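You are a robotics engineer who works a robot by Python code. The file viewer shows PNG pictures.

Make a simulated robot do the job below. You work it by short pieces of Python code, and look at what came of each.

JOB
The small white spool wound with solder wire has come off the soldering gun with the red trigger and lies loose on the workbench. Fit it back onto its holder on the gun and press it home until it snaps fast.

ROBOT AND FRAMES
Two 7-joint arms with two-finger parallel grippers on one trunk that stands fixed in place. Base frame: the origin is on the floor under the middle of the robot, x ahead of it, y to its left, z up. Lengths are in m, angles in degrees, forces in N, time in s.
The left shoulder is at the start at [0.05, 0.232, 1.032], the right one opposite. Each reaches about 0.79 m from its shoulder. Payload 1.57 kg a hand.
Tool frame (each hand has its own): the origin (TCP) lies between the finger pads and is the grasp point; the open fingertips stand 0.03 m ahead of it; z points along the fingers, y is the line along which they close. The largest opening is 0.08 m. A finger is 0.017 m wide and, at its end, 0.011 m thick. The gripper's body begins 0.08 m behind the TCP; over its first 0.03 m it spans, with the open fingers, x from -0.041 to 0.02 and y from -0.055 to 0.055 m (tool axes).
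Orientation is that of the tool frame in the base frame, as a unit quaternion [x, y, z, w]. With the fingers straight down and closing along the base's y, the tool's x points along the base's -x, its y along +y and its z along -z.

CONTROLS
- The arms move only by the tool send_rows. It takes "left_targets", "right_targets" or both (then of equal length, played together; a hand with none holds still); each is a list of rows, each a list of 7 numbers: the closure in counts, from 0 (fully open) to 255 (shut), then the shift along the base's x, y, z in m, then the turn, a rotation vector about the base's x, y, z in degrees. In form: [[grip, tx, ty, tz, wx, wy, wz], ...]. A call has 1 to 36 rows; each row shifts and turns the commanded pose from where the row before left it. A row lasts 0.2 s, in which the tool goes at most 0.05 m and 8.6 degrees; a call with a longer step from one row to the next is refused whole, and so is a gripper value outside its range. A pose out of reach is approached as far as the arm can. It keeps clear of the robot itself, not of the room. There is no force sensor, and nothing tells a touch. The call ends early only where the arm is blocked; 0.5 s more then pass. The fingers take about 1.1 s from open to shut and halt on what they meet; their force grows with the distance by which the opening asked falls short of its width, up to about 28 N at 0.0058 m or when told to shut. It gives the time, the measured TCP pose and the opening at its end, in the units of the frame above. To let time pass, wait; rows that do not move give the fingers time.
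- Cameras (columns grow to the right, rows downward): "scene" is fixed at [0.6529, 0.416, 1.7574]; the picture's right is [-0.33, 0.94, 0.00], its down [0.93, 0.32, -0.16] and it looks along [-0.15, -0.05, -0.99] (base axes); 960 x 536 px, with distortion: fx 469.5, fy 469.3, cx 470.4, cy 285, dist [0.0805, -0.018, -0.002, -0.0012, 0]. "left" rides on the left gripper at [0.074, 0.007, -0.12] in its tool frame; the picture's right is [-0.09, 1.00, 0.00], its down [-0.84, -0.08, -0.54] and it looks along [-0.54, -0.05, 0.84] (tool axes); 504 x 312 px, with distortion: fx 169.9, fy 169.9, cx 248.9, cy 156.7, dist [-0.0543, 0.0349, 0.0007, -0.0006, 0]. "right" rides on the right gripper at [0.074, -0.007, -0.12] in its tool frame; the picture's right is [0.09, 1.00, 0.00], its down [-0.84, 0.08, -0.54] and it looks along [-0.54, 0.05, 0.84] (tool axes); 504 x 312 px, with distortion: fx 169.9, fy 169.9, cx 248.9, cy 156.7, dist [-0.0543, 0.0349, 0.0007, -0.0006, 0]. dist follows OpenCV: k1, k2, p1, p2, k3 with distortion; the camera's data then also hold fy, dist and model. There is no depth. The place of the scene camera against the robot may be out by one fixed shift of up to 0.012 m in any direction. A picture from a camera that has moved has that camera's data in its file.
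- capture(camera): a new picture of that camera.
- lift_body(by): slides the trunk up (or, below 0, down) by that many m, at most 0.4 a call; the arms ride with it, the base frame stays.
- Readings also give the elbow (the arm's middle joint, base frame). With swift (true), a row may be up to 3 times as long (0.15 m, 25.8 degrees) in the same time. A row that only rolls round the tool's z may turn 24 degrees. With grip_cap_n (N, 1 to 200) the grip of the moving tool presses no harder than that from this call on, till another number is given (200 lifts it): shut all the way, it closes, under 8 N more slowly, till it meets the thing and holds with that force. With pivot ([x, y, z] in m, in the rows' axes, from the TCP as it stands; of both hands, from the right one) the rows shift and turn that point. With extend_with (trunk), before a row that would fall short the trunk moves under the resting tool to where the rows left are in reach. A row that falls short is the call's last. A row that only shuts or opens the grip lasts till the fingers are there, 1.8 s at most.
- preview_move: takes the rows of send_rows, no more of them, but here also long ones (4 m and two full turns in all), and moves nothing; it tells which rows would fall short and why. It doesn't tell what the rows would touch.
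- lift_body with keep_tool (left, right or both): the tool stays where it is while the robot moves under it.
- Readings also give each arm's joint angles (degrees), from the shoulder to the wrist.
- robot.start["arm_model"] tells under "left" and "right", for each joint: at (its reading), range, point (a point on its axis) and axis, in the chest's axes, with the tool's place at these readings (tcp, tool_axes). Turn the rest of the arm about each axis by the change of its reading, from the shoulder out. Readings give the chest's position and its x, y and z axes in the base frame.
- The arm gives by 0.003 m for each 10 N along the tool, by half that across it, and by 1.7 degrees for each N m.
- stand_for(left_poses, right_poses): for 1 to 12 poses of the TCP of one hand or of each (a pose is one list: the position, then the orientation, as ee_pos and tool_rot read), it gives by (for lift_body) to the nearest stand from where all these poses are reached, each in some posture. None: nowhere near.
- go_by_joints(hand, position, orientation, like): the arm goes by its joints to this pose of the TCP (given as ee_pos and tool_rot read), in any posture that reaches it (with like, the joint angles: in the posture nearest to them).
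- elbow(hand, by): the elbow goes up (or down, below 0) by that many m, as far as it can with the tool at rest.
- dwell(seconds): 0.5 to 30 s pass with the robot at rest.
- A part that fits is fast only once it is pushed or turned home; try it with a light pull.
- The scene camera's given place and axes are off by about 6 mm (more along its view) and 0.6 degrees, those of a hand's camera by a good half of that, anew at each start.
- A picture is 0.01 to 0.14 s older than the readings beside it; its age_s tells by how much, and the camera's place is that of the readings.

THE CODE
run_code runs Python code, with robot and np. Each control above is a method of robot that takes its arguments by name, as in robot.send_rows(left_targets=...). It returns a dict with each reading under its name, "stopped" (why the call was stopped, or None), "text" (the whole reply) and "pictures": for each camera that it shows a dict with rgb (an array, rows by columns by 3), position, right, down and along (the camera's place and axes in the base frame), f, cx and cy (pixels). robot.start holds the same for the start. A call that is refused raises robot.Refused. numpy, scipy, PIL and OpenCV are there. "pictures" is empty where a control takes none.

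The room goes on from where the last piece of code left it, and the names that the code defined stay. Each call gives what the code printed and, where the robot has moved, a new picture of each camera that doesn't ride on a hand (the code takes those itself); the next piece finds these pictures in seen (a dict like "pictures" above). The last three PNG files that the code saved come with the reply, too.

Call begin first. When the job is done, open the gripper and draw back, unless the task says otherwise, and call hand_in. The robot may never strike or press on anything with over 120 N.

Request:
begin()

```text
The code runs in /workdir/runs/start0.
t: 0.0
left_ee_pos: [0.2596, 0.3702, 1.0088]
left_tool_rot: [0.0, 1.0, 0.0, 0.0]
left_gripper_width: 0.0797
left_joint angles: [26.2, 114.5, 2.2, 122.9, 125.4, -101.2, 31.2]
left_elbow: [0.0168, 0.5004, 1.1522]
right_ee_pos: [0.4088, 0.0459, 1.0681]
right_tool_rot: [0.0, 1.0, -0.001, 0.0]
right_gripper_width: 0.0801
right_joint angles: [117.8, -2.3, -79.0, 63.0, -68.3, 110.2, -108.1]
right_elbow: [0.3089, -0.1999, 1.1728]
trunk travel left (down, up): [-0.2, 0.243]
chest position: [0.001, -0.0006, 1.0318]
chest axes: [[1.0, 0.0004, 0.0], [-0.0004, 1.0, 0.0], [0.0, 0.0, 1.0]]
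at 0 s; pictures: scene
```

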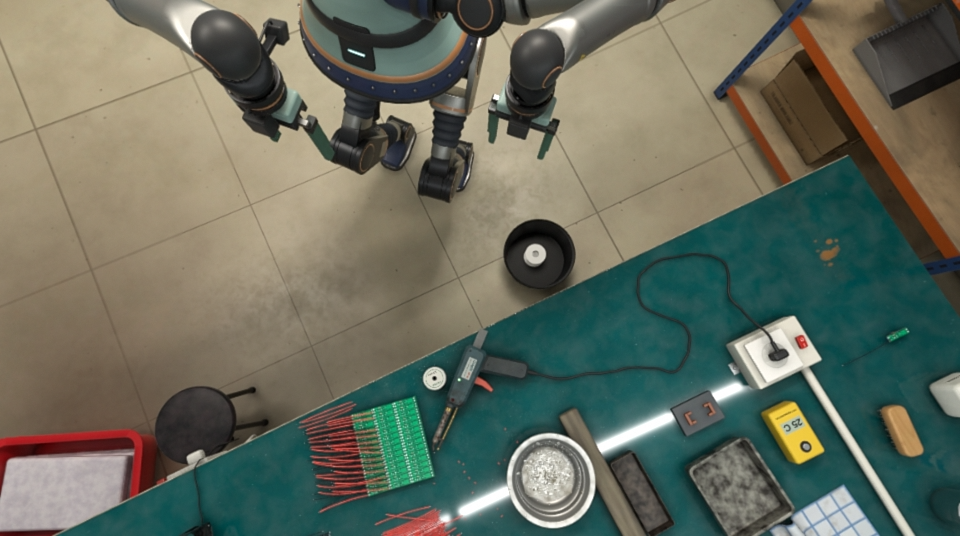

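```python
import cv2, json
from PIL import Image
print(robot.start.keys())
print(robot.start['arm_model'])
s=robot.capture(camera='scene')
p=s['pictures']['scene']
print({k:v for k,v in p.items() if k!='rgb'})
im=p['rgb']
Image.fromarray(im[300:470,380:560]).resize((1080,1020),Image.LANCZOS).save('z.png')
for c in ['left','right']:
    q=robot.capture(camera=c)['pictures'][c]
    print({k:v for k,v in q.items() if k!='rgb'})
    Image.fromarray(q['rgb']).resize((1008,624),Image.LANCZOS).save(c+'.png')
```

```text
dict_keys(['stopped', 'text', 't', 'left_ee_pos', 'left_tool_rot', 'left_gripper_width', 'left_joint angles', 'left_elbow', 'right_ee_pos', 'right_tool_rot', 'right_gripper_width', 'right_joint angles', 'right_elbow', 'trunk travel left (down, up)', 'chest position', 'chest axes', 'pictures', 'arm_model'])
{'left': {'at': [26.19, 114.47, 2.16, 122.91, 125.39, -101.19, 31.19], 'range': [[-66.0, 170.0], [-23.0, 147.0], [-147.0, 147.0], [2.0, 144.0], [-164.0, 164.0], [-115.0, 115.0], [-172.0, 172.0]], 'point': [[0.05, 0.1677, 0.0], [0.05, 0.2321, 0.0], [0.0339, 0.3125, 0.0328], [0.0138, 0.4998, 0.1189], [0.0969, 0.4686, 0.148], [0.2595, 0.3702, 0.1856], [0.2595, 0.3703, 0.1306]], 'axis': [[0.0, -1.0, 0.0], [0.8974, 0.0, 0.4413], [0.1828, -0.9102, -0.3717], [0.4353, 0.4139, -0.7995], [-0.8394, 0.5077, -0.1941], [-0.5175, -0.8557, -0.0003], [-0.0002, -0.0003, 1.0]], 'slides': [False, False, False, False, False, False, False], 'tcp': [0.2596, 0.3703, -0.0244], 'tool_axes': [[-1.0, -0.0005, -0.0002], [-0.0005, 1.0, 0.0003], [0.0002, 0.0003, -1.0]]}, 'right': {'at': [117.8, -2.3, -79.04, 62.97, -68.3, 110.17, -108.12], 'range': [[-66.0, 170.0], [-23.0, 147.0], [-147.0, 147.0], [2.0, 144.0], [-164.0, 164.0], [-115.0, 115.0], [-172.0, 172.0]], 'point': [[0.05, -0.1677, 0.0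], [0.05, -0.2321, 0.0], [0.1281, -0.2285, 0.0412], [0.3078, -0.2007, 0.1402], [0.3513, -0.1275, 0.1787], [0.4078, 0.0454, 0.2456], [0.4078, 0.0454, 0.1906]], 'axis': [[0.0, -1.0, 0.0], [0.4664, 0.0, -0.8846], [0.8839, 0.0401, 0.466], [-0.4511, -0.19, 0.872], [0.2917, 0.892, 0.3452], [-0.9505, 0.3108, -0.0001], [0.0002, 0.0004, -1.0]], 'slides': [False, False, False, False, False, False, False], 'tcp': [0.4079, 0.0455, 0.0356], 'tool_axes': [[-1.0, -0.0001, -0.0002], [-0.0001, 1.0, 0.0004], [0.0002, 0.0004, -1.0]]}}
{'position': array([0.6529, 0.416 , 1.7574]), 'right': array([-0.3279,  0.9447,  0.    ]), 'down': array([ 0.9324,  0.3236, -0.1609]), 'along': array([-0.152 , -0.0527, -0.987 ]), 'f': 469.5, 'cx': 470.4, 'cy': 285.0, 'fy': 469.3, 'dist': array([ 0.0805, -0.018 , -0.002 , -0.0012,  0.    ]), 'model': 'radial', 'age_s': 0.107}
{'position': array([0.1858, 0.3783, 1.1282]), 'right': array([0.0911, 0.9958, 0.0014]), 'down': array([ 0.8361, -0.0772,  0.5431]), 'along': array([ 0.5409, -0.0483, -0.8397]), 'f': 169.9, 'cx': 248.9, 'cy': 156.7, 'fy': 169.9, 'dist': array([-0.0543,  0.0349,  0.0007, -0.0006,  0.    ]), 'model': 'radial', 'age_s': 0.096}
{'position': array([0.3348, 0.039 , 1.188 ]), 'right': array([-0.0935,  0.9956,  0.0012]), 'down': array([0.8364, 0.0779, 0.5425]), 'along': array([ 0.5401,  0.0517, -0.84  ]), 'f': 169.9, 'cx': 248.9, 'cy': 156.7, 'fy': 169.9, 'dist': array([-0.0543,  0.0349,  0.0007, -0.0006,  0.    ]), 'model': 'radial', 'age_s': 0.096}
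at 0 s; pictures: z.png, left.png, right.png
```

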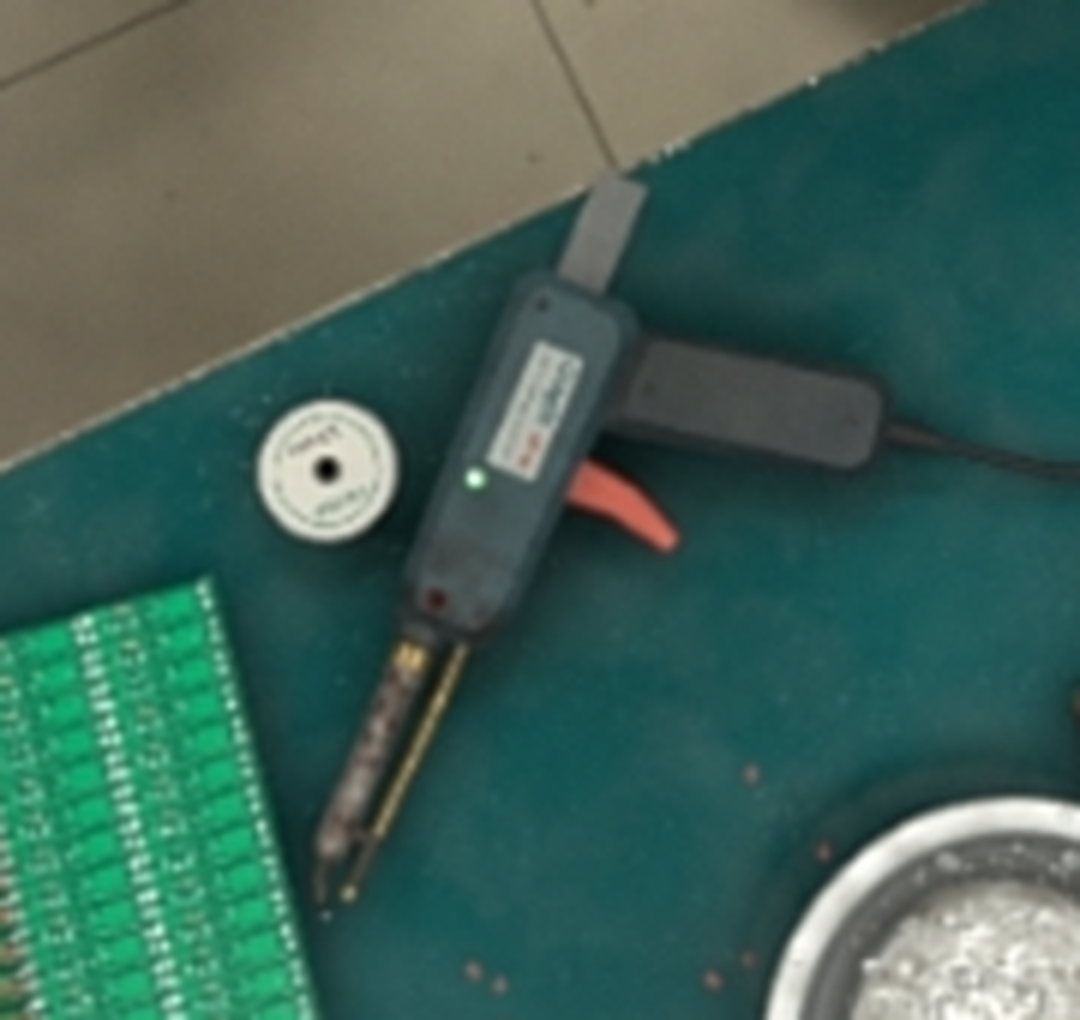

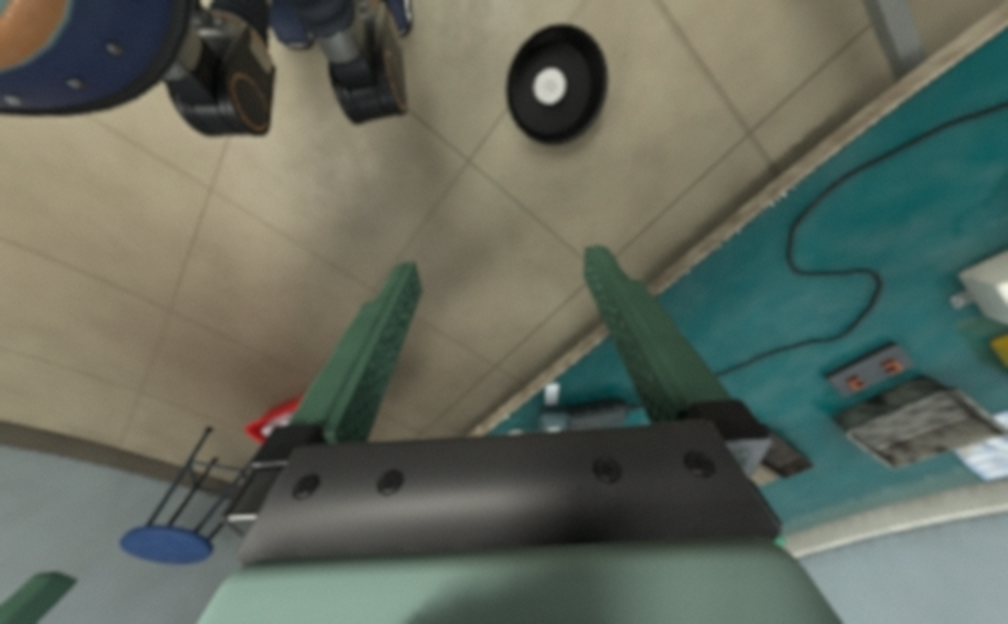

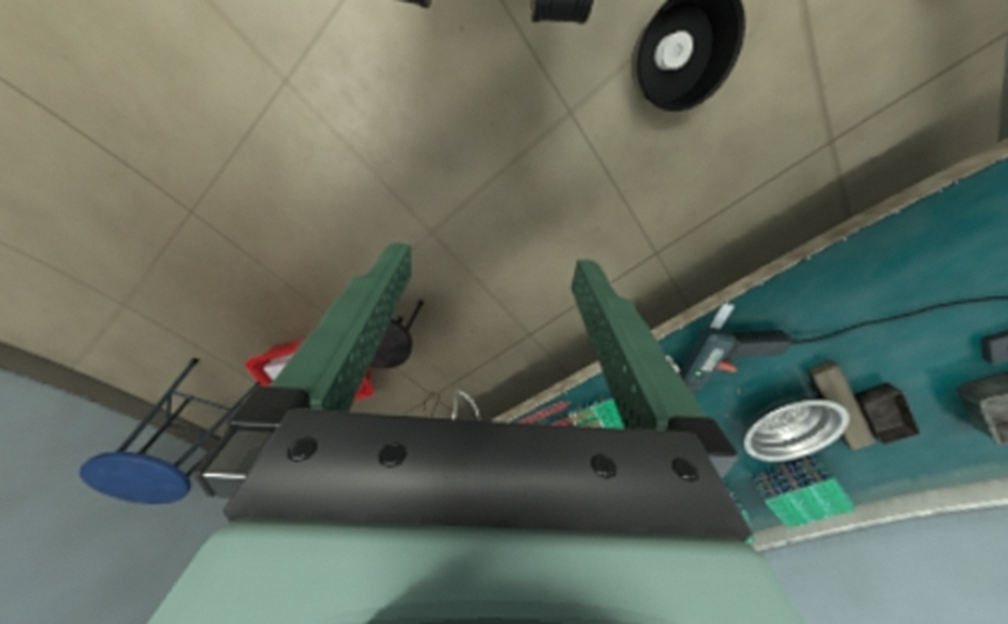

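```python
from scipy.spatial.transform import Rotation as R
def ray(p,u,v):
    K=np.array([[p['f'],0,p['cx']],[0,p.get('fy',p['f']),p['cy']],[0,0,1]])
    n=cv2.undistortPointsIter(np.array([[[u,v]]],float),K,np.array(p['dist'],float),None,None,(3,100,1e-10))[0,0]
    d=p['right']*n[0]+p['down']*n[1]+p['along']
    return np.array(p['position']),d/np.linalg.norm(d)
def atz(p,u,v,z):
    o,d=ray(p,u,v); return o+d*(z-o[2])/d[2]
def tri(obs):
    A=np.zeros((3,3));b=np.zeros(3);rs=[]
    for p,u,v in obs:
        o,d=ray(p,u,v);M=np.eye(3)-np.outer(d,d);A+=M;b+=M@o;rs.append((o,M))
    x=np.linalg.solve(A,b)
    return x,[round(float(np.linalg.norm(M@(x-o))),4) for o,M in rs]
def proj(p,X):
    X=np.atleast_2d(X)-p['position']
    c=np.stack([X@p['right'],X@p['down'],X@p['along']],1)
    K=np.array([[p['f'],0,p['cx']],[0,p.get('fy',p['f']),p['cy']],[0,0,1]])
    return cv2.projectPoints(c,np.zeros(3),np.zeros(3),K,np.array(p['dist'],float))[0][:,0]
def cap(c): return robot.capture(camera=c)['pictures'][c]
S0=p; L0=cap('left'); R0=cap('right')
print('bracket end',tri([(S0,380+630/6,300+180/6),(R0,729/2,306/2),(L0,552/2,385/2)]))
print('handle end',tri([(S0,380+880/6,300+430/6),(R0,789/2,342/2)]))
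print('trigger',tri([(S0,380+675/6,300+545/6),(R0,737/2,370/2)]))
print('bowl',tri([(S0,551,480),(R0,796/2,430/2)]))
np.set_printoptions(precision=4,suppress=True)
for z in [.7,.75,.8]:
    print(z,atz(S0,434.5,378,z),atz(S0,485,330,z),atz(S0,434,451,z))
```

```text
bracket end (array([0.57686628, 0.42699217, 0.74077811]), [0.0039, 0.0026, 0.002])
handle end (array([0.62739094, 0.53796194, 0.75918277]), [0.0077, 0.0077])
trigger (array([0.69015621, 0.48192414, 0.76084377]), [0.005, 0.005])
bowl (array([0.80952766, 0.64331246, 0.78134539]), [0.0072, 0.0072])
0.7 [0.7124 0.353  0.7   ] [0.5761 0.4241 0.7   ] [0.8559 0.4042 0.7   ]
0.75 [0.7095 0.356  0.75  ] [0.5797 0.4237 0.75  ] [0.8463 0.4048 0.75  ]
0.8 [0.7067 0.359  0.8   ] [0.5834 0.4234 0.8   ] [0.8367 0.4053 0.8   ]
at 0 s; pictures: none, as the robot has not moved
```

```python
from scipy.optimize import least_squares
AM=robot.start['arm_model']['left']
st={'r':robot.start,'grip':0}
def fk(q,chest=None):
    if chest is None: chest=np.array(st['r']['chest position'])
    Rm=np.eye(3);t=np.zeros(3);pts=[]
    for i in range(7):
        a=np.array(AM['axis'][i]);a/=np.linalg.norm(a);pt=np.array(AM['point'][i])
        pts.append(Rm@pt+t+chest)
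        Ri=R.from_rotvec(a*np.radians(q[i]-AM['at'][i])).as_matrix()
        t=t+Rm@(pt-Ri@pt);Rm=Rm@Ri
    return Rm@np.array(AM['tcp'])+t+chest,Rm@np.array(AM['tool_axes']).T,pts
def ik(pos,Rt,q0,chest=None):
    lo,hi=np.array(AM['range']).T
    def f(q):
        P,M,_=fk(q,chest)
        return np.r_[(P-pos)*100,R.from_matrix(M@Rt.as_matrix().T).as_rotvec()*20,(q-q0)*1e-4]
    s=least_squares(f,np.clip(q0,lo+3,hi-3),bounds=(lo+2,hi-2))
    return s.x,np.linalg.norm(s.fun[:6])
def ori(tilt,head,roll=0):
    # tilt from straight down, heading about z; roll 0: camera on top/forward
    a,h=np.radians([tilt,head])
    z=np.array([np.sin(a)*np.cos(h),np.sin(a)*np.sin(h),-np.cos(a)])
    x=np.array([np.cos(a)*np.cos(h),np.cos(a)*np.sin(h),np.sin(a)])
    return R.from_matrix(np.stack([x,np.cross(z,x),z],1))*R.from_euler('z',roll,degrees=True)
def cur():
    r=st['r'];return np.array(r['left_ee_pos']),R.from_quat(r['left_tool_rot'])
def upd(r,show=True):
    st['r']=r
    if show: print('t',r['t'],'stop',r['stopped'],'pos',np.array(r['left_ee_pos']),'w',r['left_gripper_width'],'q',r['left_joint angles'],'chest z',r['chest position'][2])
    return r
def rows_to(pos,Rt=None,step=0.03,ang=6,grip=None,frm=None):
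    P,Q=frm if frm is not None else cur()
    if Rt is None: Rt=Q
    g=st['grip'] if grip is None else grip
    d=np.array(pos)-P;w=(Rt*Q.inv()).as_rotvec(degrees=True)
    n=int(max(1,np.ceil(np.linalg.norm(d)/step),np.ceil(np.linalg.norm(w)/ang)))
    return [[g,*(d/n),*(w/n)] for _ in range(n)]
def move(pos,Rt=None,step=0.03,ang=6,**kw):
    rows=rows_to(pos,Rt,step,ang)
    rows=[[int(r[0])]+[float(x) for x in r[1:]] for r in rows]
    for i in range(0,len(rows),36):
        r=robot.send_rows(left_targets=rows[i:i+36],**kw);upd(r)
        if r['stopped']: print(r['text']);break
    return r
def save(p,name,k=2,box=None):
    im=p['rgb']
    if box: im=im[box[1]:box[3],box[0]:box[2]]
    Image.fromarray(im).resize((int(im.shape[1]*k),int(im.shape[0]*k)),Image.BICUBIC).save(name)
q0=np.array(st['r']['left_joint angles'])
print(fk(q0)[:2])
rng=np.random.default_rng(0)
lo,hi=np.array(AM['range']).T
for pos,o in [([.52,.39,.87],ori(50,15)),([.71,.356,.76],ori(45,10)),([.54,.39,.77],ori(80,30))]:
  for cz in [1.03,.93]:
    print(pos,cz)
    for k in range(6):
        q,e=ik(np.array(pos),o,q0 if k==0 else rng.uniform(lo,hi),np.array([0,0,cz]))
        if e<.05: print('  ',q.round(0),round(e,3),fk(q,np.array([0,0,cz]))[2][3])
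print(atz(S0,60,535,.73),atz(S0,848,155,.73))
```

```text
(array([0.2606, 0.3697, 1.0077]), array([[-1.    , -0.0008,  0.0008],
       [-0.0008,  1.    ,  0.0008],
       [-0.0008,  0.0008, -1.    ]]))
[0.52, 0.39, 0.87] 1.03
   [-31. 141.  -1. 117.  30. -30. -57.] 0.0 [0.1853 0.4163 1.2167]
   [ -44.  112.   31.  117. -137.   50.   84.] 0.0 [0.1445 0.5021 1.1025]
   [  24.   53.  -10.  117. -149.   82.   40.] 0.0 [0.1399 0.4651 0.8727]
[0.52, 0.39, 0.87] 0.93
   [-14. 141.   1. 115.  68. -29. -94.] 0.0 [0.1262 0.4184 1.1459]
   [  41.   37.    0.  115. -153.  105.   22.] 0.0 [0.219  0.4113 0.7674]
   [  69.   73.  -50.  115.   53.  -80. -128.] 0.0 [0.1503 0.5086 0.9051]
   [143. -21. 136. 115. 112.  37. -92.] 0.0 [0.2294 0.1394 1.1453]
[0.71, 0.356, 0.76] 1.03
   [  71.   36.  -77.   53.   50.  -43. -141.] 0.0 [0.2879 0.389  0.9532]
   [  55.   27.  -34.   53. -152.   54.   22.] 0.0 [0.2797 0.354  0.8904]
   [ 57.  -6.  40.  53. 158.  56. -20.] 0.0 [0.3046 0.2129 0.882 ]
[0.71, 0.356, 0.76] 0.93
   [  62.   27.  -29.   59.   27.  -68. -162.] 0.0 [0.2937 0.3566 0.8195]
   [ 112.   30. -145.   59.  -82.   27.   46.] 0.0 [0.2997 0.3671 1.011 ]
   [ 66.  -9.  43.  59. 151.  68. -22.] 0.0 [0.3242 0.1982 0.8261]
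[0.54, 0.39, 0.77] 1.03
   [   8.  -13.   22.  104.  -26.  -26. -170.] 0.0 [0.1063 0.1717 0.7467]
   [ 10. -19.  28. 104. 162.  24.  -4.] 0.0 [0.1178 0.1451 0.7562]
   [ 12. -21.  30. 104. -14. -23. 170.] 0.012 [0.1226 0.136  0.7606]
[0.54, 0.39, 0.77] 0.93
   [-56. 145.  13. 117.  11. -79. -31.] 0.0 [0.2626 0.3974 1.0508]
   [-60. 135.  22. 117.   7. -81. -42.] 0.0 [0.2441 0.4351 1.0208]
[ 1.2191 -0.2264  0.73  ] [-0.0549  1.0577  0.73  ]
at 0 s; pictures: none, as the robot has not moved
```

```python
o=ori(55,10);pos=[.52,.39,.92]
q,e=ik(np.array(pos),o,np.array([50,70,-60,110,60,-50,-130.]));print(q,e,fk(q)[2][3])
r=upd(robot.go_by_joints(hand='left',position=pos,orientation=[float(x) for x in o.as_quat()],like=[float(x) for x in q]))
L1=cap('left');save(L1,'l.png',2.5)
```

```text
[  57.7824   79.6658  -53.0094  119.6002   44.114   -61.8407 -123.2819] 1.3698223813287519e-06 [0.1154 0.5183 1.0055]
t 3.6 stop None pos [0.5206 0.3897 0.9203] w 0.0797 q [53.8, 78.8, -48.8, 119.5, 43.6, -62.3, -124.0] chest z 1.0333
at 4 s; pictures: scene, l.png
```

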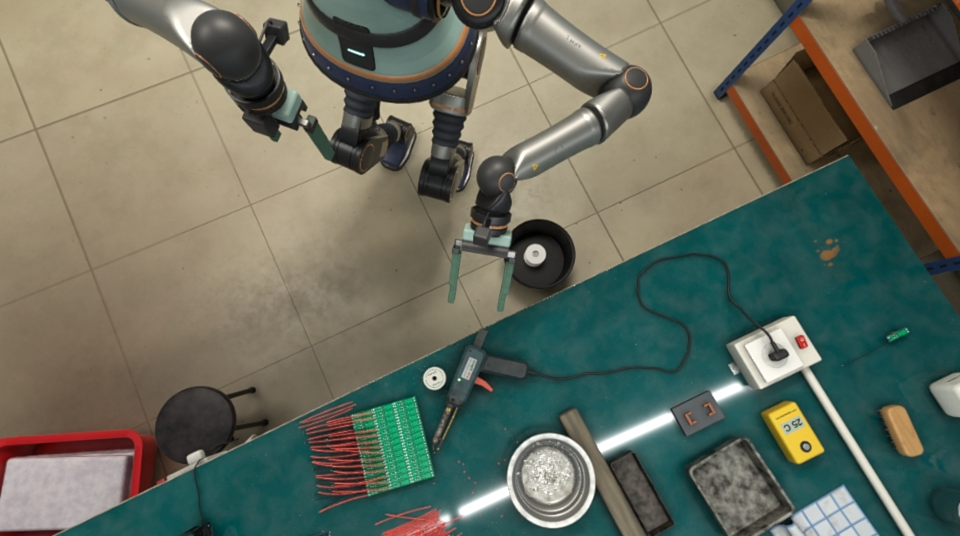

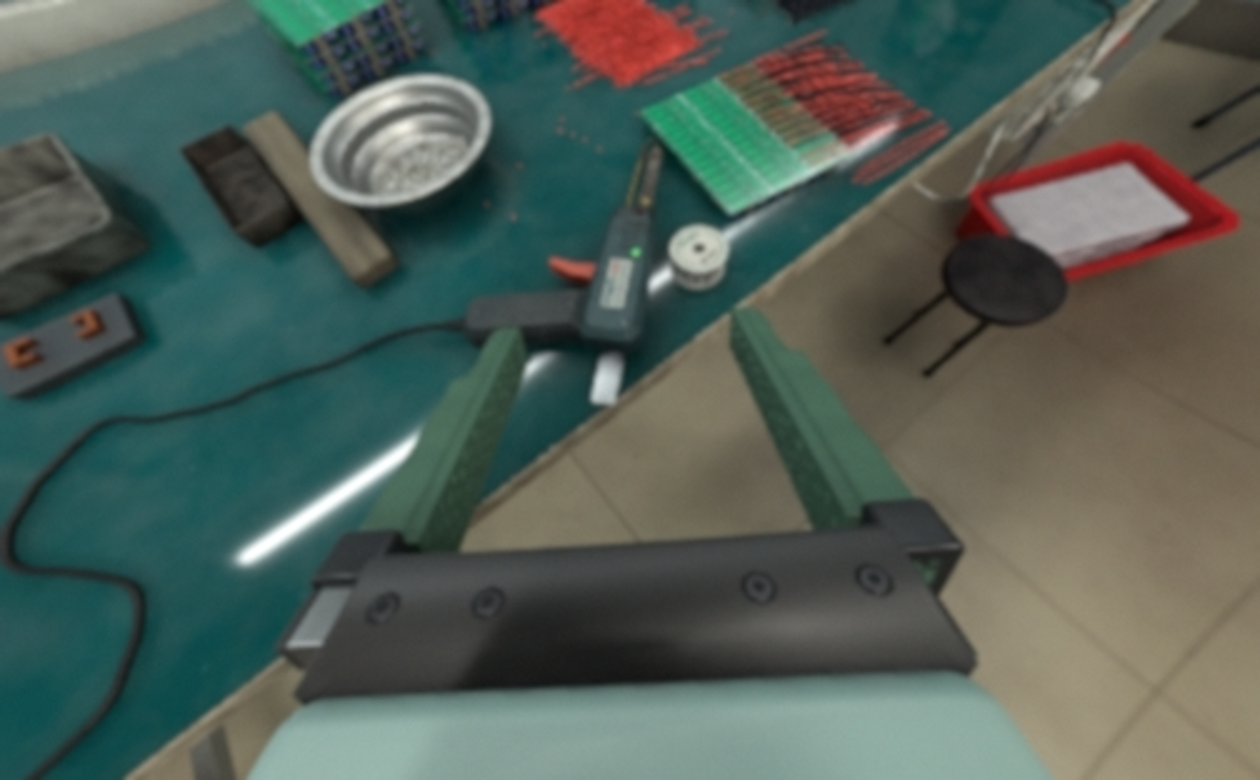

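```python
print('spool top',tri([(S0,380+327/6-.5,300+469/6-.5),(L1,700/2.5-.3,247/2.5-.3)]))
print('led',tri([(S0,380+476/6-.5,300+478/6-.5),(L1,636/2.5-.3,252/2.5-.3)]))
print('bracket end',tri([(S0,380+630/6-.5,300+180/6-.5),(L1,603/2.5-.3,403/2.5-.3)]))
print('pcb corner',tri([(S0,380+210/6-.5,300+578/6-.5),(L1,730/2.5-.3,214/2.5-.3)]))
move([.51,.39,.83],ori(65,15))
L2=cap('left');save(L2,'l.png',2.5)
```

```text
spool top (array([0.708 , 0.3587, 0.7721]), [0.0026, 0.0026])
led (array([0.6933, 0.4086, 0.7804]), [0.0032, 0.0032])
bracket end (array([0.5776, 0.4247, 0.7423]), [0.0024, 0.0024])
pcb corner (array([0.7562, 0.3332, 0.7608]), [0.0032, 0.0032])
t 4.9 stop None pos [0.5063 0.3916 0.8283] w 0.0797 q [36.2, 78.3, -56.1, 122.2, 4.5, -56.0, -93.4] chest z 1.0333
at 5 s; pictures: scene, l.png
```

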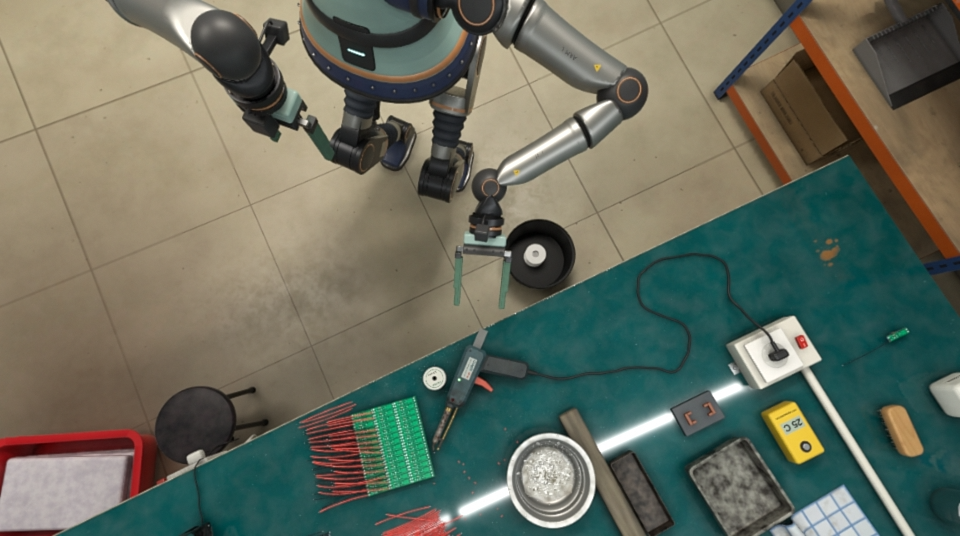

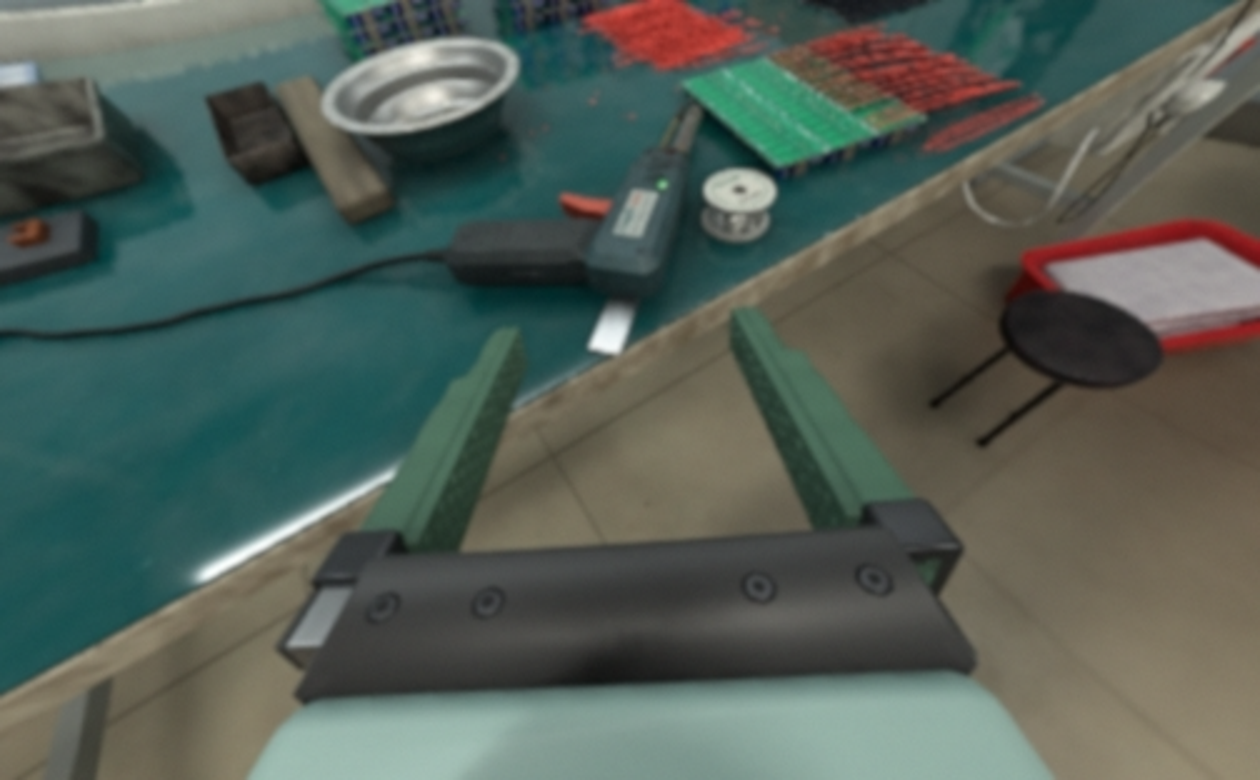

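```python
save(L2,'z.png',8,(210,55,330,155))
move([.53,.375,.79],ori(80,25),step=.02,ang=4)
L3=cap('left');save(L3,'l.png',2.5)
u,v=proj(L3,[.6,.424,.745])[0].astype(int);save(L3,'z2.png',8,(u-60,v-50,u+60,v+50))
```

```text
t 6.2 stop None pos [0.5323 0.374  0.7896] w 0.0797 q [32.5, 59.5, -62.2, 110.1, -27.0, -71.1, -79.8] chest z 1.0343
at 6 s; pictures: scene, z.png, l.png, z2.png
```

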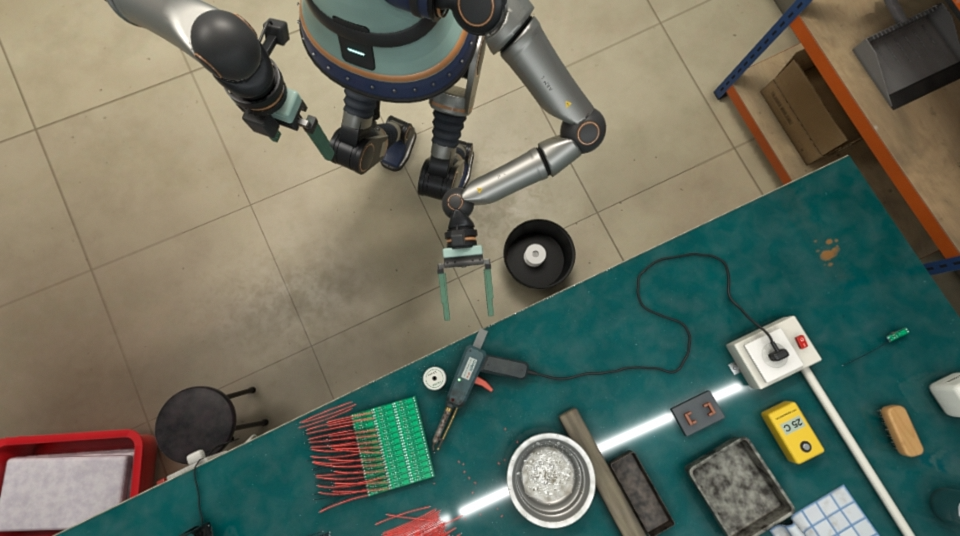

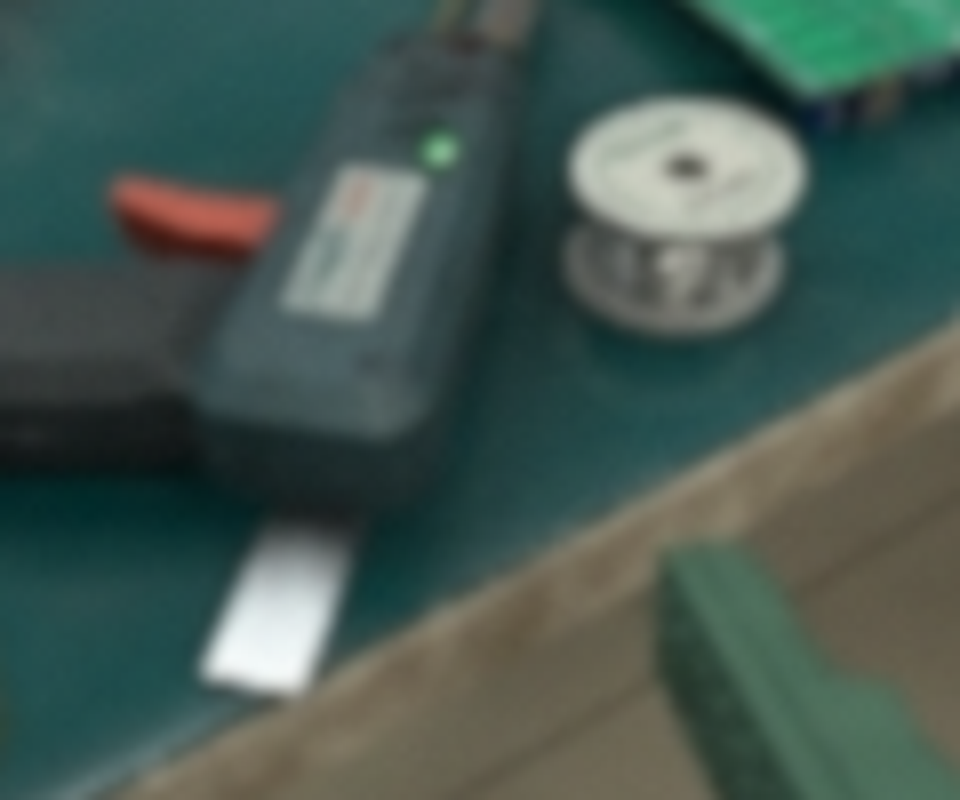

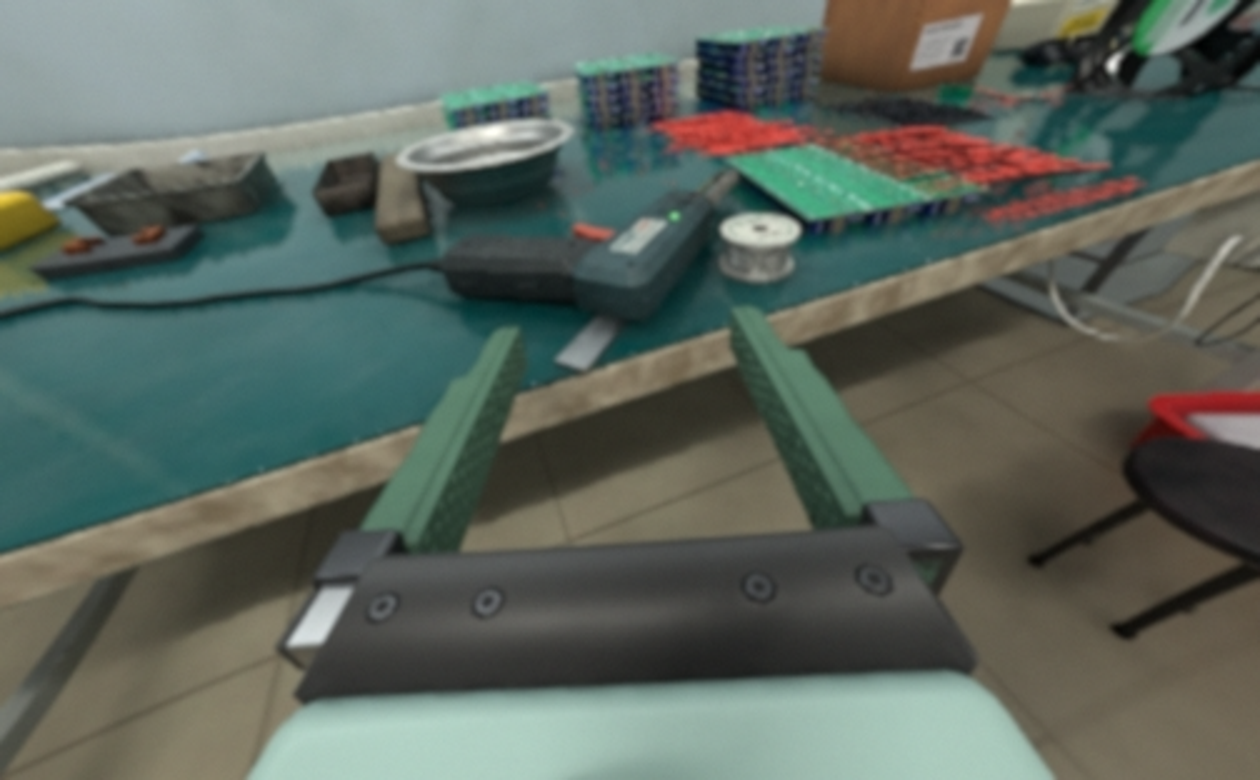

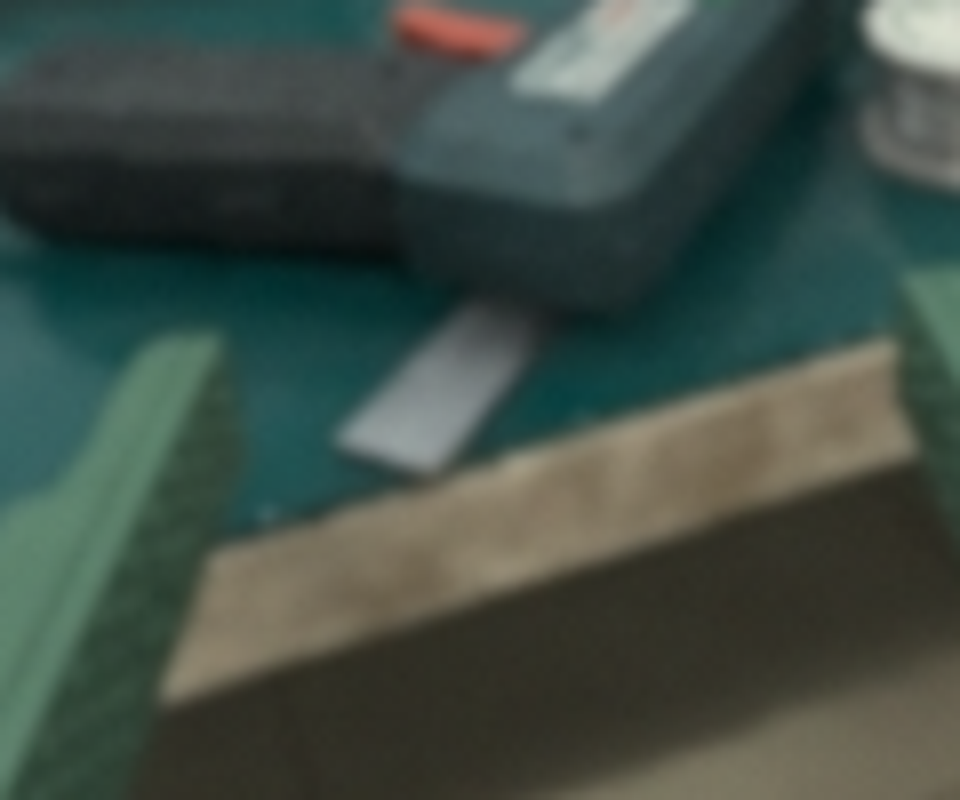

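```python
print('corner L',tri([(L2,210+203/8-.5,55+678/8-.5),(L3,u-60+335/8-.5,v-50+440/8-.5)]))
print('corner R',tri([(L2,210+303/8-.5,55+695/8-.5),(L3,u-60+432/8-.5,v-50+472/8-.5)]))
move([.56,.40,.82],ori(75,10),step=.02,ang=4)
move([.625,.415,.815],ori(75,5),step=.02,ang=4)
L4=cap('left');save(L4,'l.png',2.5)
u,v=proj(L4,[.62,.424,.745])[0].astype(int);save(L4,'z2.png',8,(u-60,v-50,u+60,v+50));print(u,v)
u,v=proj(L4,[.708,.358,.76])[0].astype(int);save(L4,'z.png',8,(u-60,v-50,u+60,v+50));print(u,v)
```

```text
corner L (array([0.5688, 0.4325, 0.7584]), [0.0005, 0.0005])
corner R (array([0.5673, 0.4142, 0.7586]), [0.0001, 0.0001])
t 7.6 stop None pos [0.5608 0.4001 0.8241] w 0.0797 q [38.1, 71.8, -60.3, 108.1, -14.4, -43.1, -84.4] chest z 1.0343
t 8.9 stop None pos [0.6241 0.4131 0.8123] w 0.0797 q [45.1, 63.5, -61.6, 89.3, -10.4, -27.2, -91.3] chest z 1.0343
246 197
297 134
at 9 s; pictures: scene, l.png, z2.png, z.png
```

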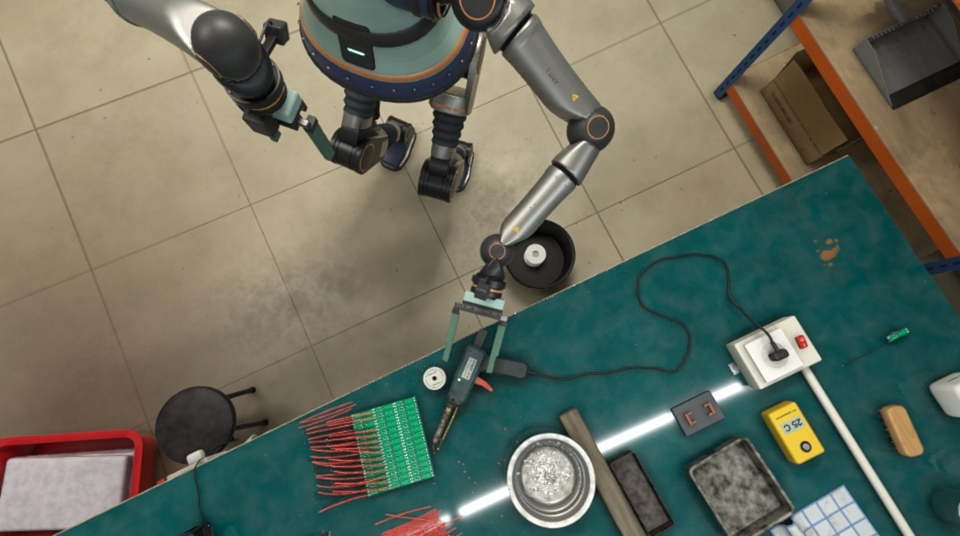

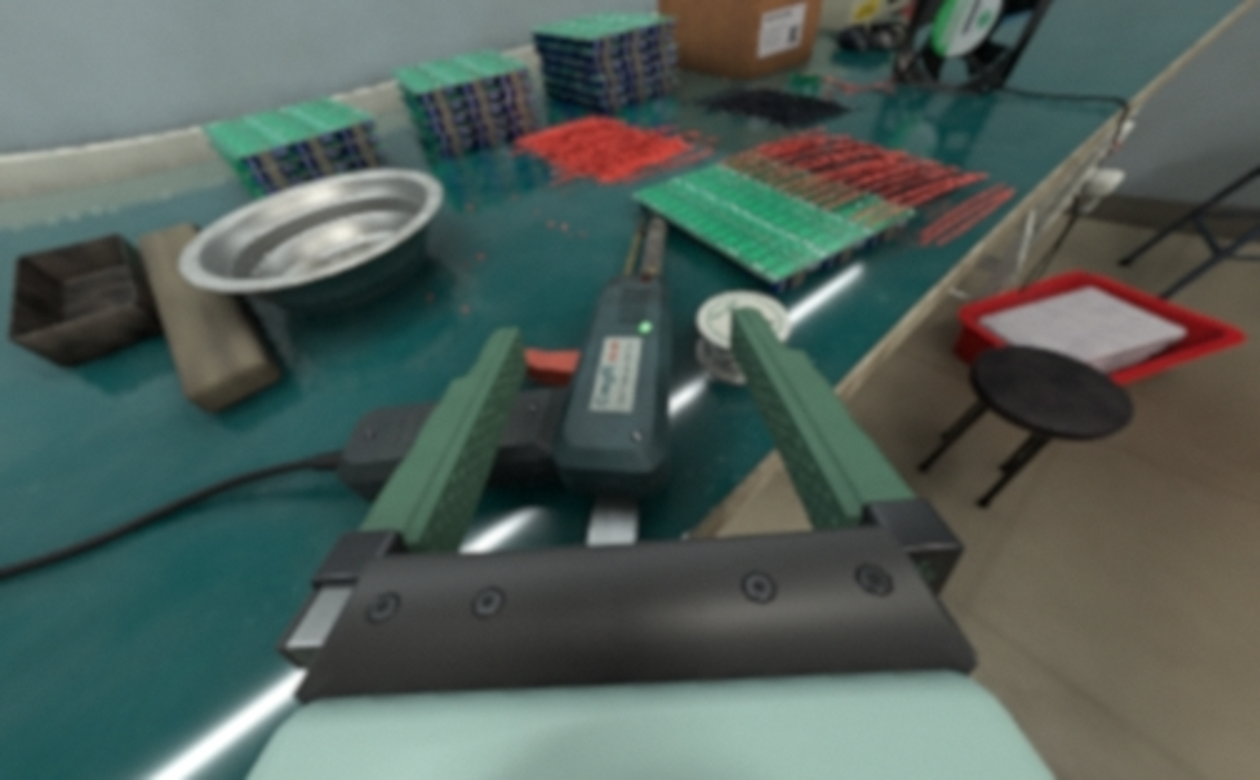

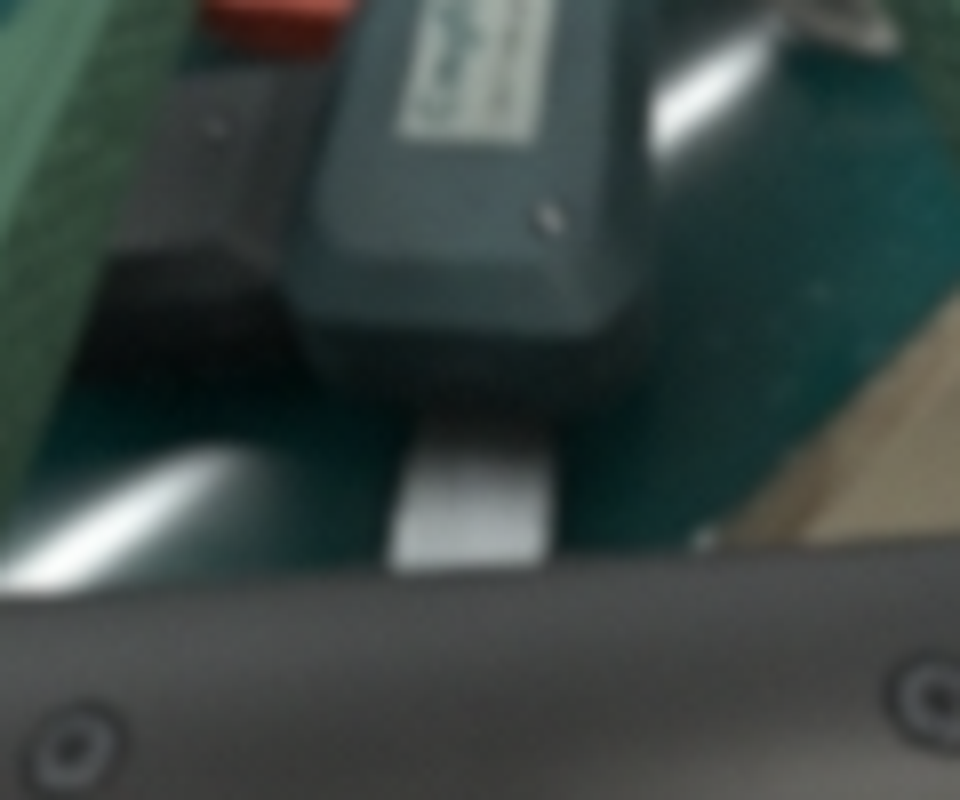

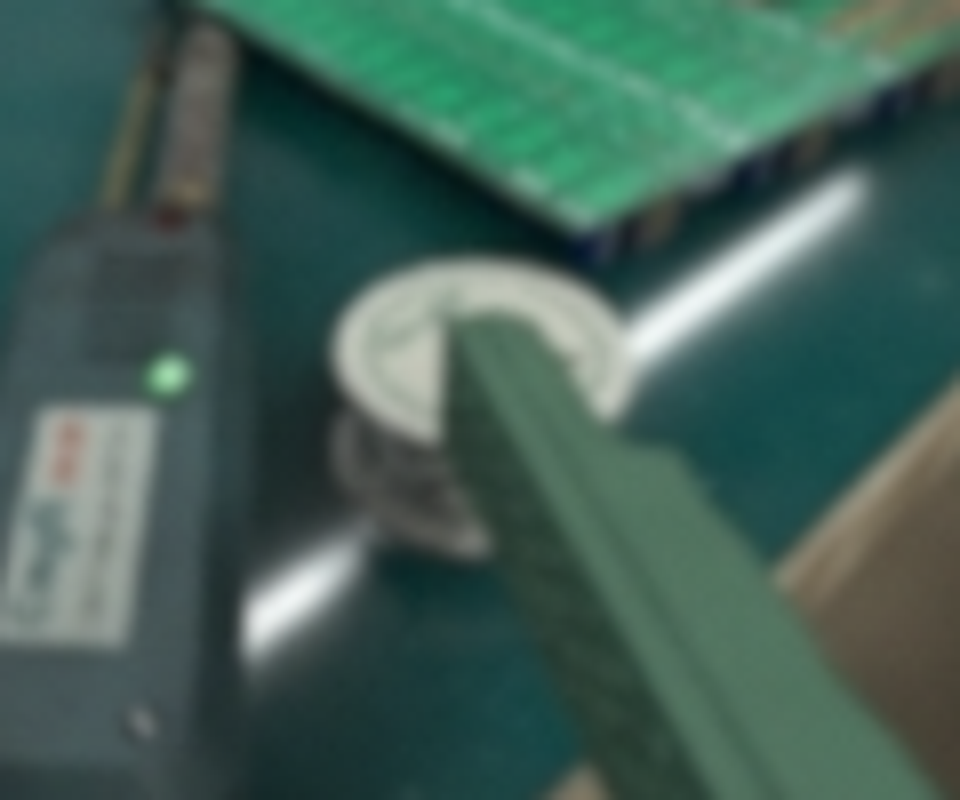

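```python
r=upd(robot.dwell(seconds=.5))
print(L4['position'],L4['age_s'])
P,Q=cur()
move(P+[0,0,.03],step=.015)
r=upd(robot.dwell(seconds=.5))
S1=cap('scene')
L5=cap('left');save(L5,'l.png',2.5)
a=np.hstack([S0['rgb'][320:460,400:540],S1['rgb'][320:460,400:540]])
Image.fromarray(a).resize((1400,700),Image.BICUBIC).save('z.png')
```

```text
t 9.4 stop None pos [0.6241 0.4131 0.8119] w 0.0797 q [45.1, 63.4, -61.6, 89.4, -10.5, -27.2, -91.3] chest z 1.0343
[0.5284 0.4002 0.9153] 0.096
t 10.3 stop None pos [0.6238 0.4136 0.8415] w 0.0797 q [49.8, 66.0, -63.8, 92.3, -3.1, -28.7, -96.2] chest z 1.0343
t 10.8 stop None pos [0.624  0.4137 0.8417] w 0.0797 q [49.8, 66.0, -63.7, 92.3, -3.2, -28.6, -96.1] chest z 1.0343
at 11 s; pictures: scene, l.png, z.png
```

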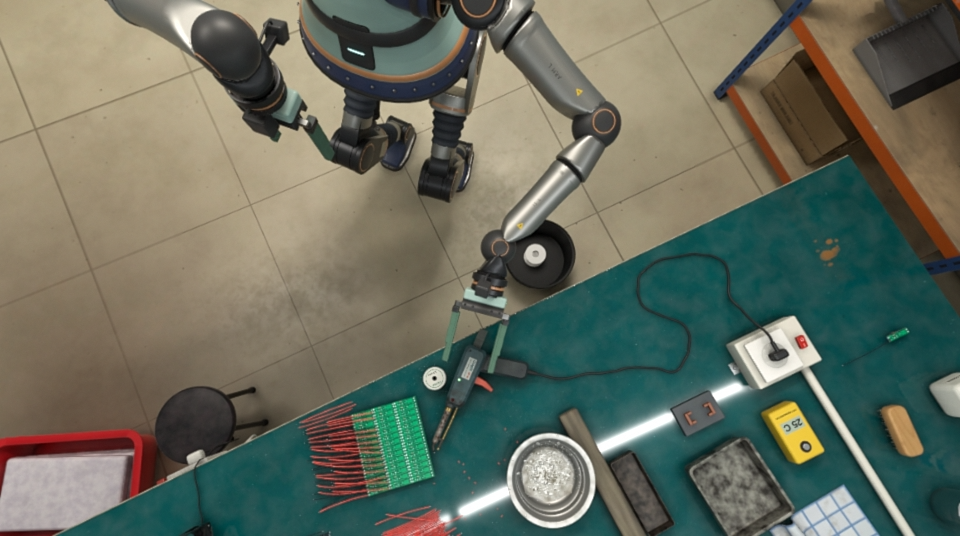

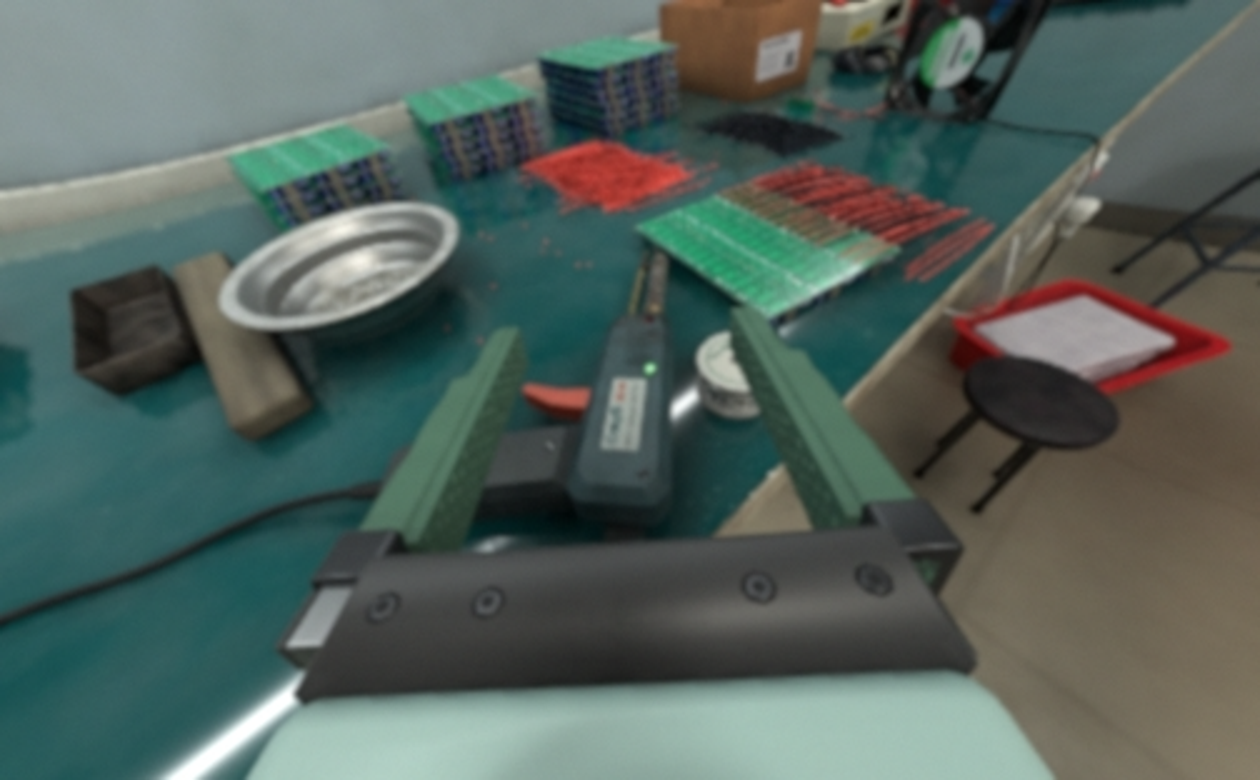

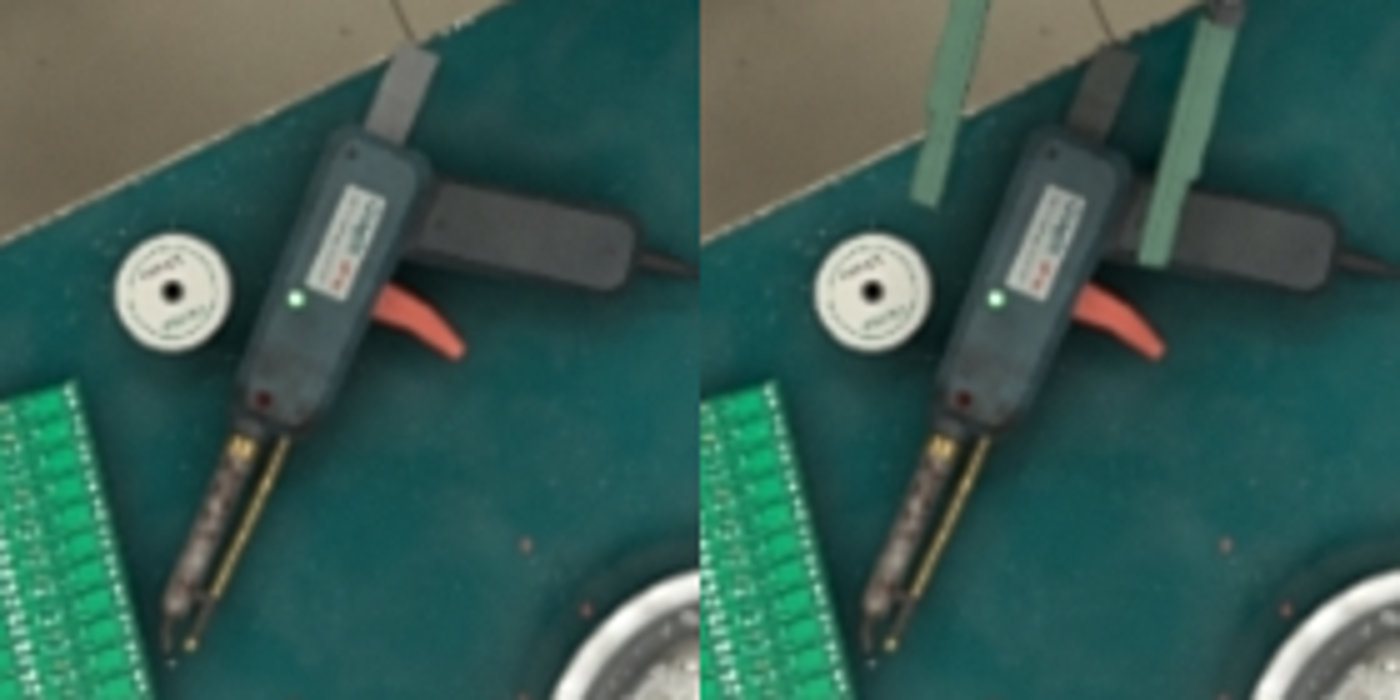

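```python
views={'L1':L1,'L2':L2,'L3':L3,'L4':L4,'L5':L5}
def look(name,pts,k=8,hw=60,hh=45):
    upd(robot.dwell(seconds=.5),False)
    p=cap('left');p['tcp']=cur();views[name]=p
    ims=[]
    for X in pts:
        u,v=proj(p,X)[0].round().astype(int)
        pad=cv2.copyMakeBorder(p['rgb'],200,200,200,200,cv2.BORDER_CONSTANT)
        ims.append(cv2.resize(pad[v-hh+200:v+hh+200,u-hw+200:u+hw+200],None,fx=k,fy=k,interpolation=cv2.INTER_CUBIC))
        print(name,'crop origin',u-hw,v-hh,'k',k)
    Image.fromarray(np.hstack(ims)).save(name+'.png')
    return p
STRIP=[.59,.424,.76];SP=[.705,.358,.77]
move([.60,.345,.85],ori(65,15),step=.02,ang=4)
move([.645,.345,.825],ori(60,15),step=.02,ang=4)
look('L6',[SP],k=10)
move([.58,.35,.85],ori(65,35),step=.02,ang=4)
move([.555,.375,.805],ori(80,50),step=.02,ang=4)
look('L7',[STRIP],k=10)
save(views['L7'],'l.png',2.5)
```

```text
t 12.1 stop None pos [0.6024 0.3456 0.8517] w 0.0797 q [57.4, 59.2, -66.9, 104.9, 11.6, -60.0, -103.9] chest z 1.0343
t 13.1 stop None pos [0.6416 0.3443 0.824 ] w 0.0797 q [60.2, 51.4, -68.0, 91.1, 17.3, -56.4, -109.9] chest z 1.0343
L6 crop origin 194 84 k 10
t 15.2 stop None pos [0.5816 0.3506 0.8512] w 0.0797 q [58.2, 49.9, -66.8, 104.2, 5.8, -86.4, -94.8] chest z 1.0343
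t 16.9 stop None pos [0.5561 0.3746 0.8056] w 0.0797 q [52.6, 43.7, -75.8, 95.3, -16.1, -98.6, -78.3] chest z 1.033
L7 crop origin 187 104 k 10
at 17 s; pictures: scene, L6.png, L7.png, l.png
```

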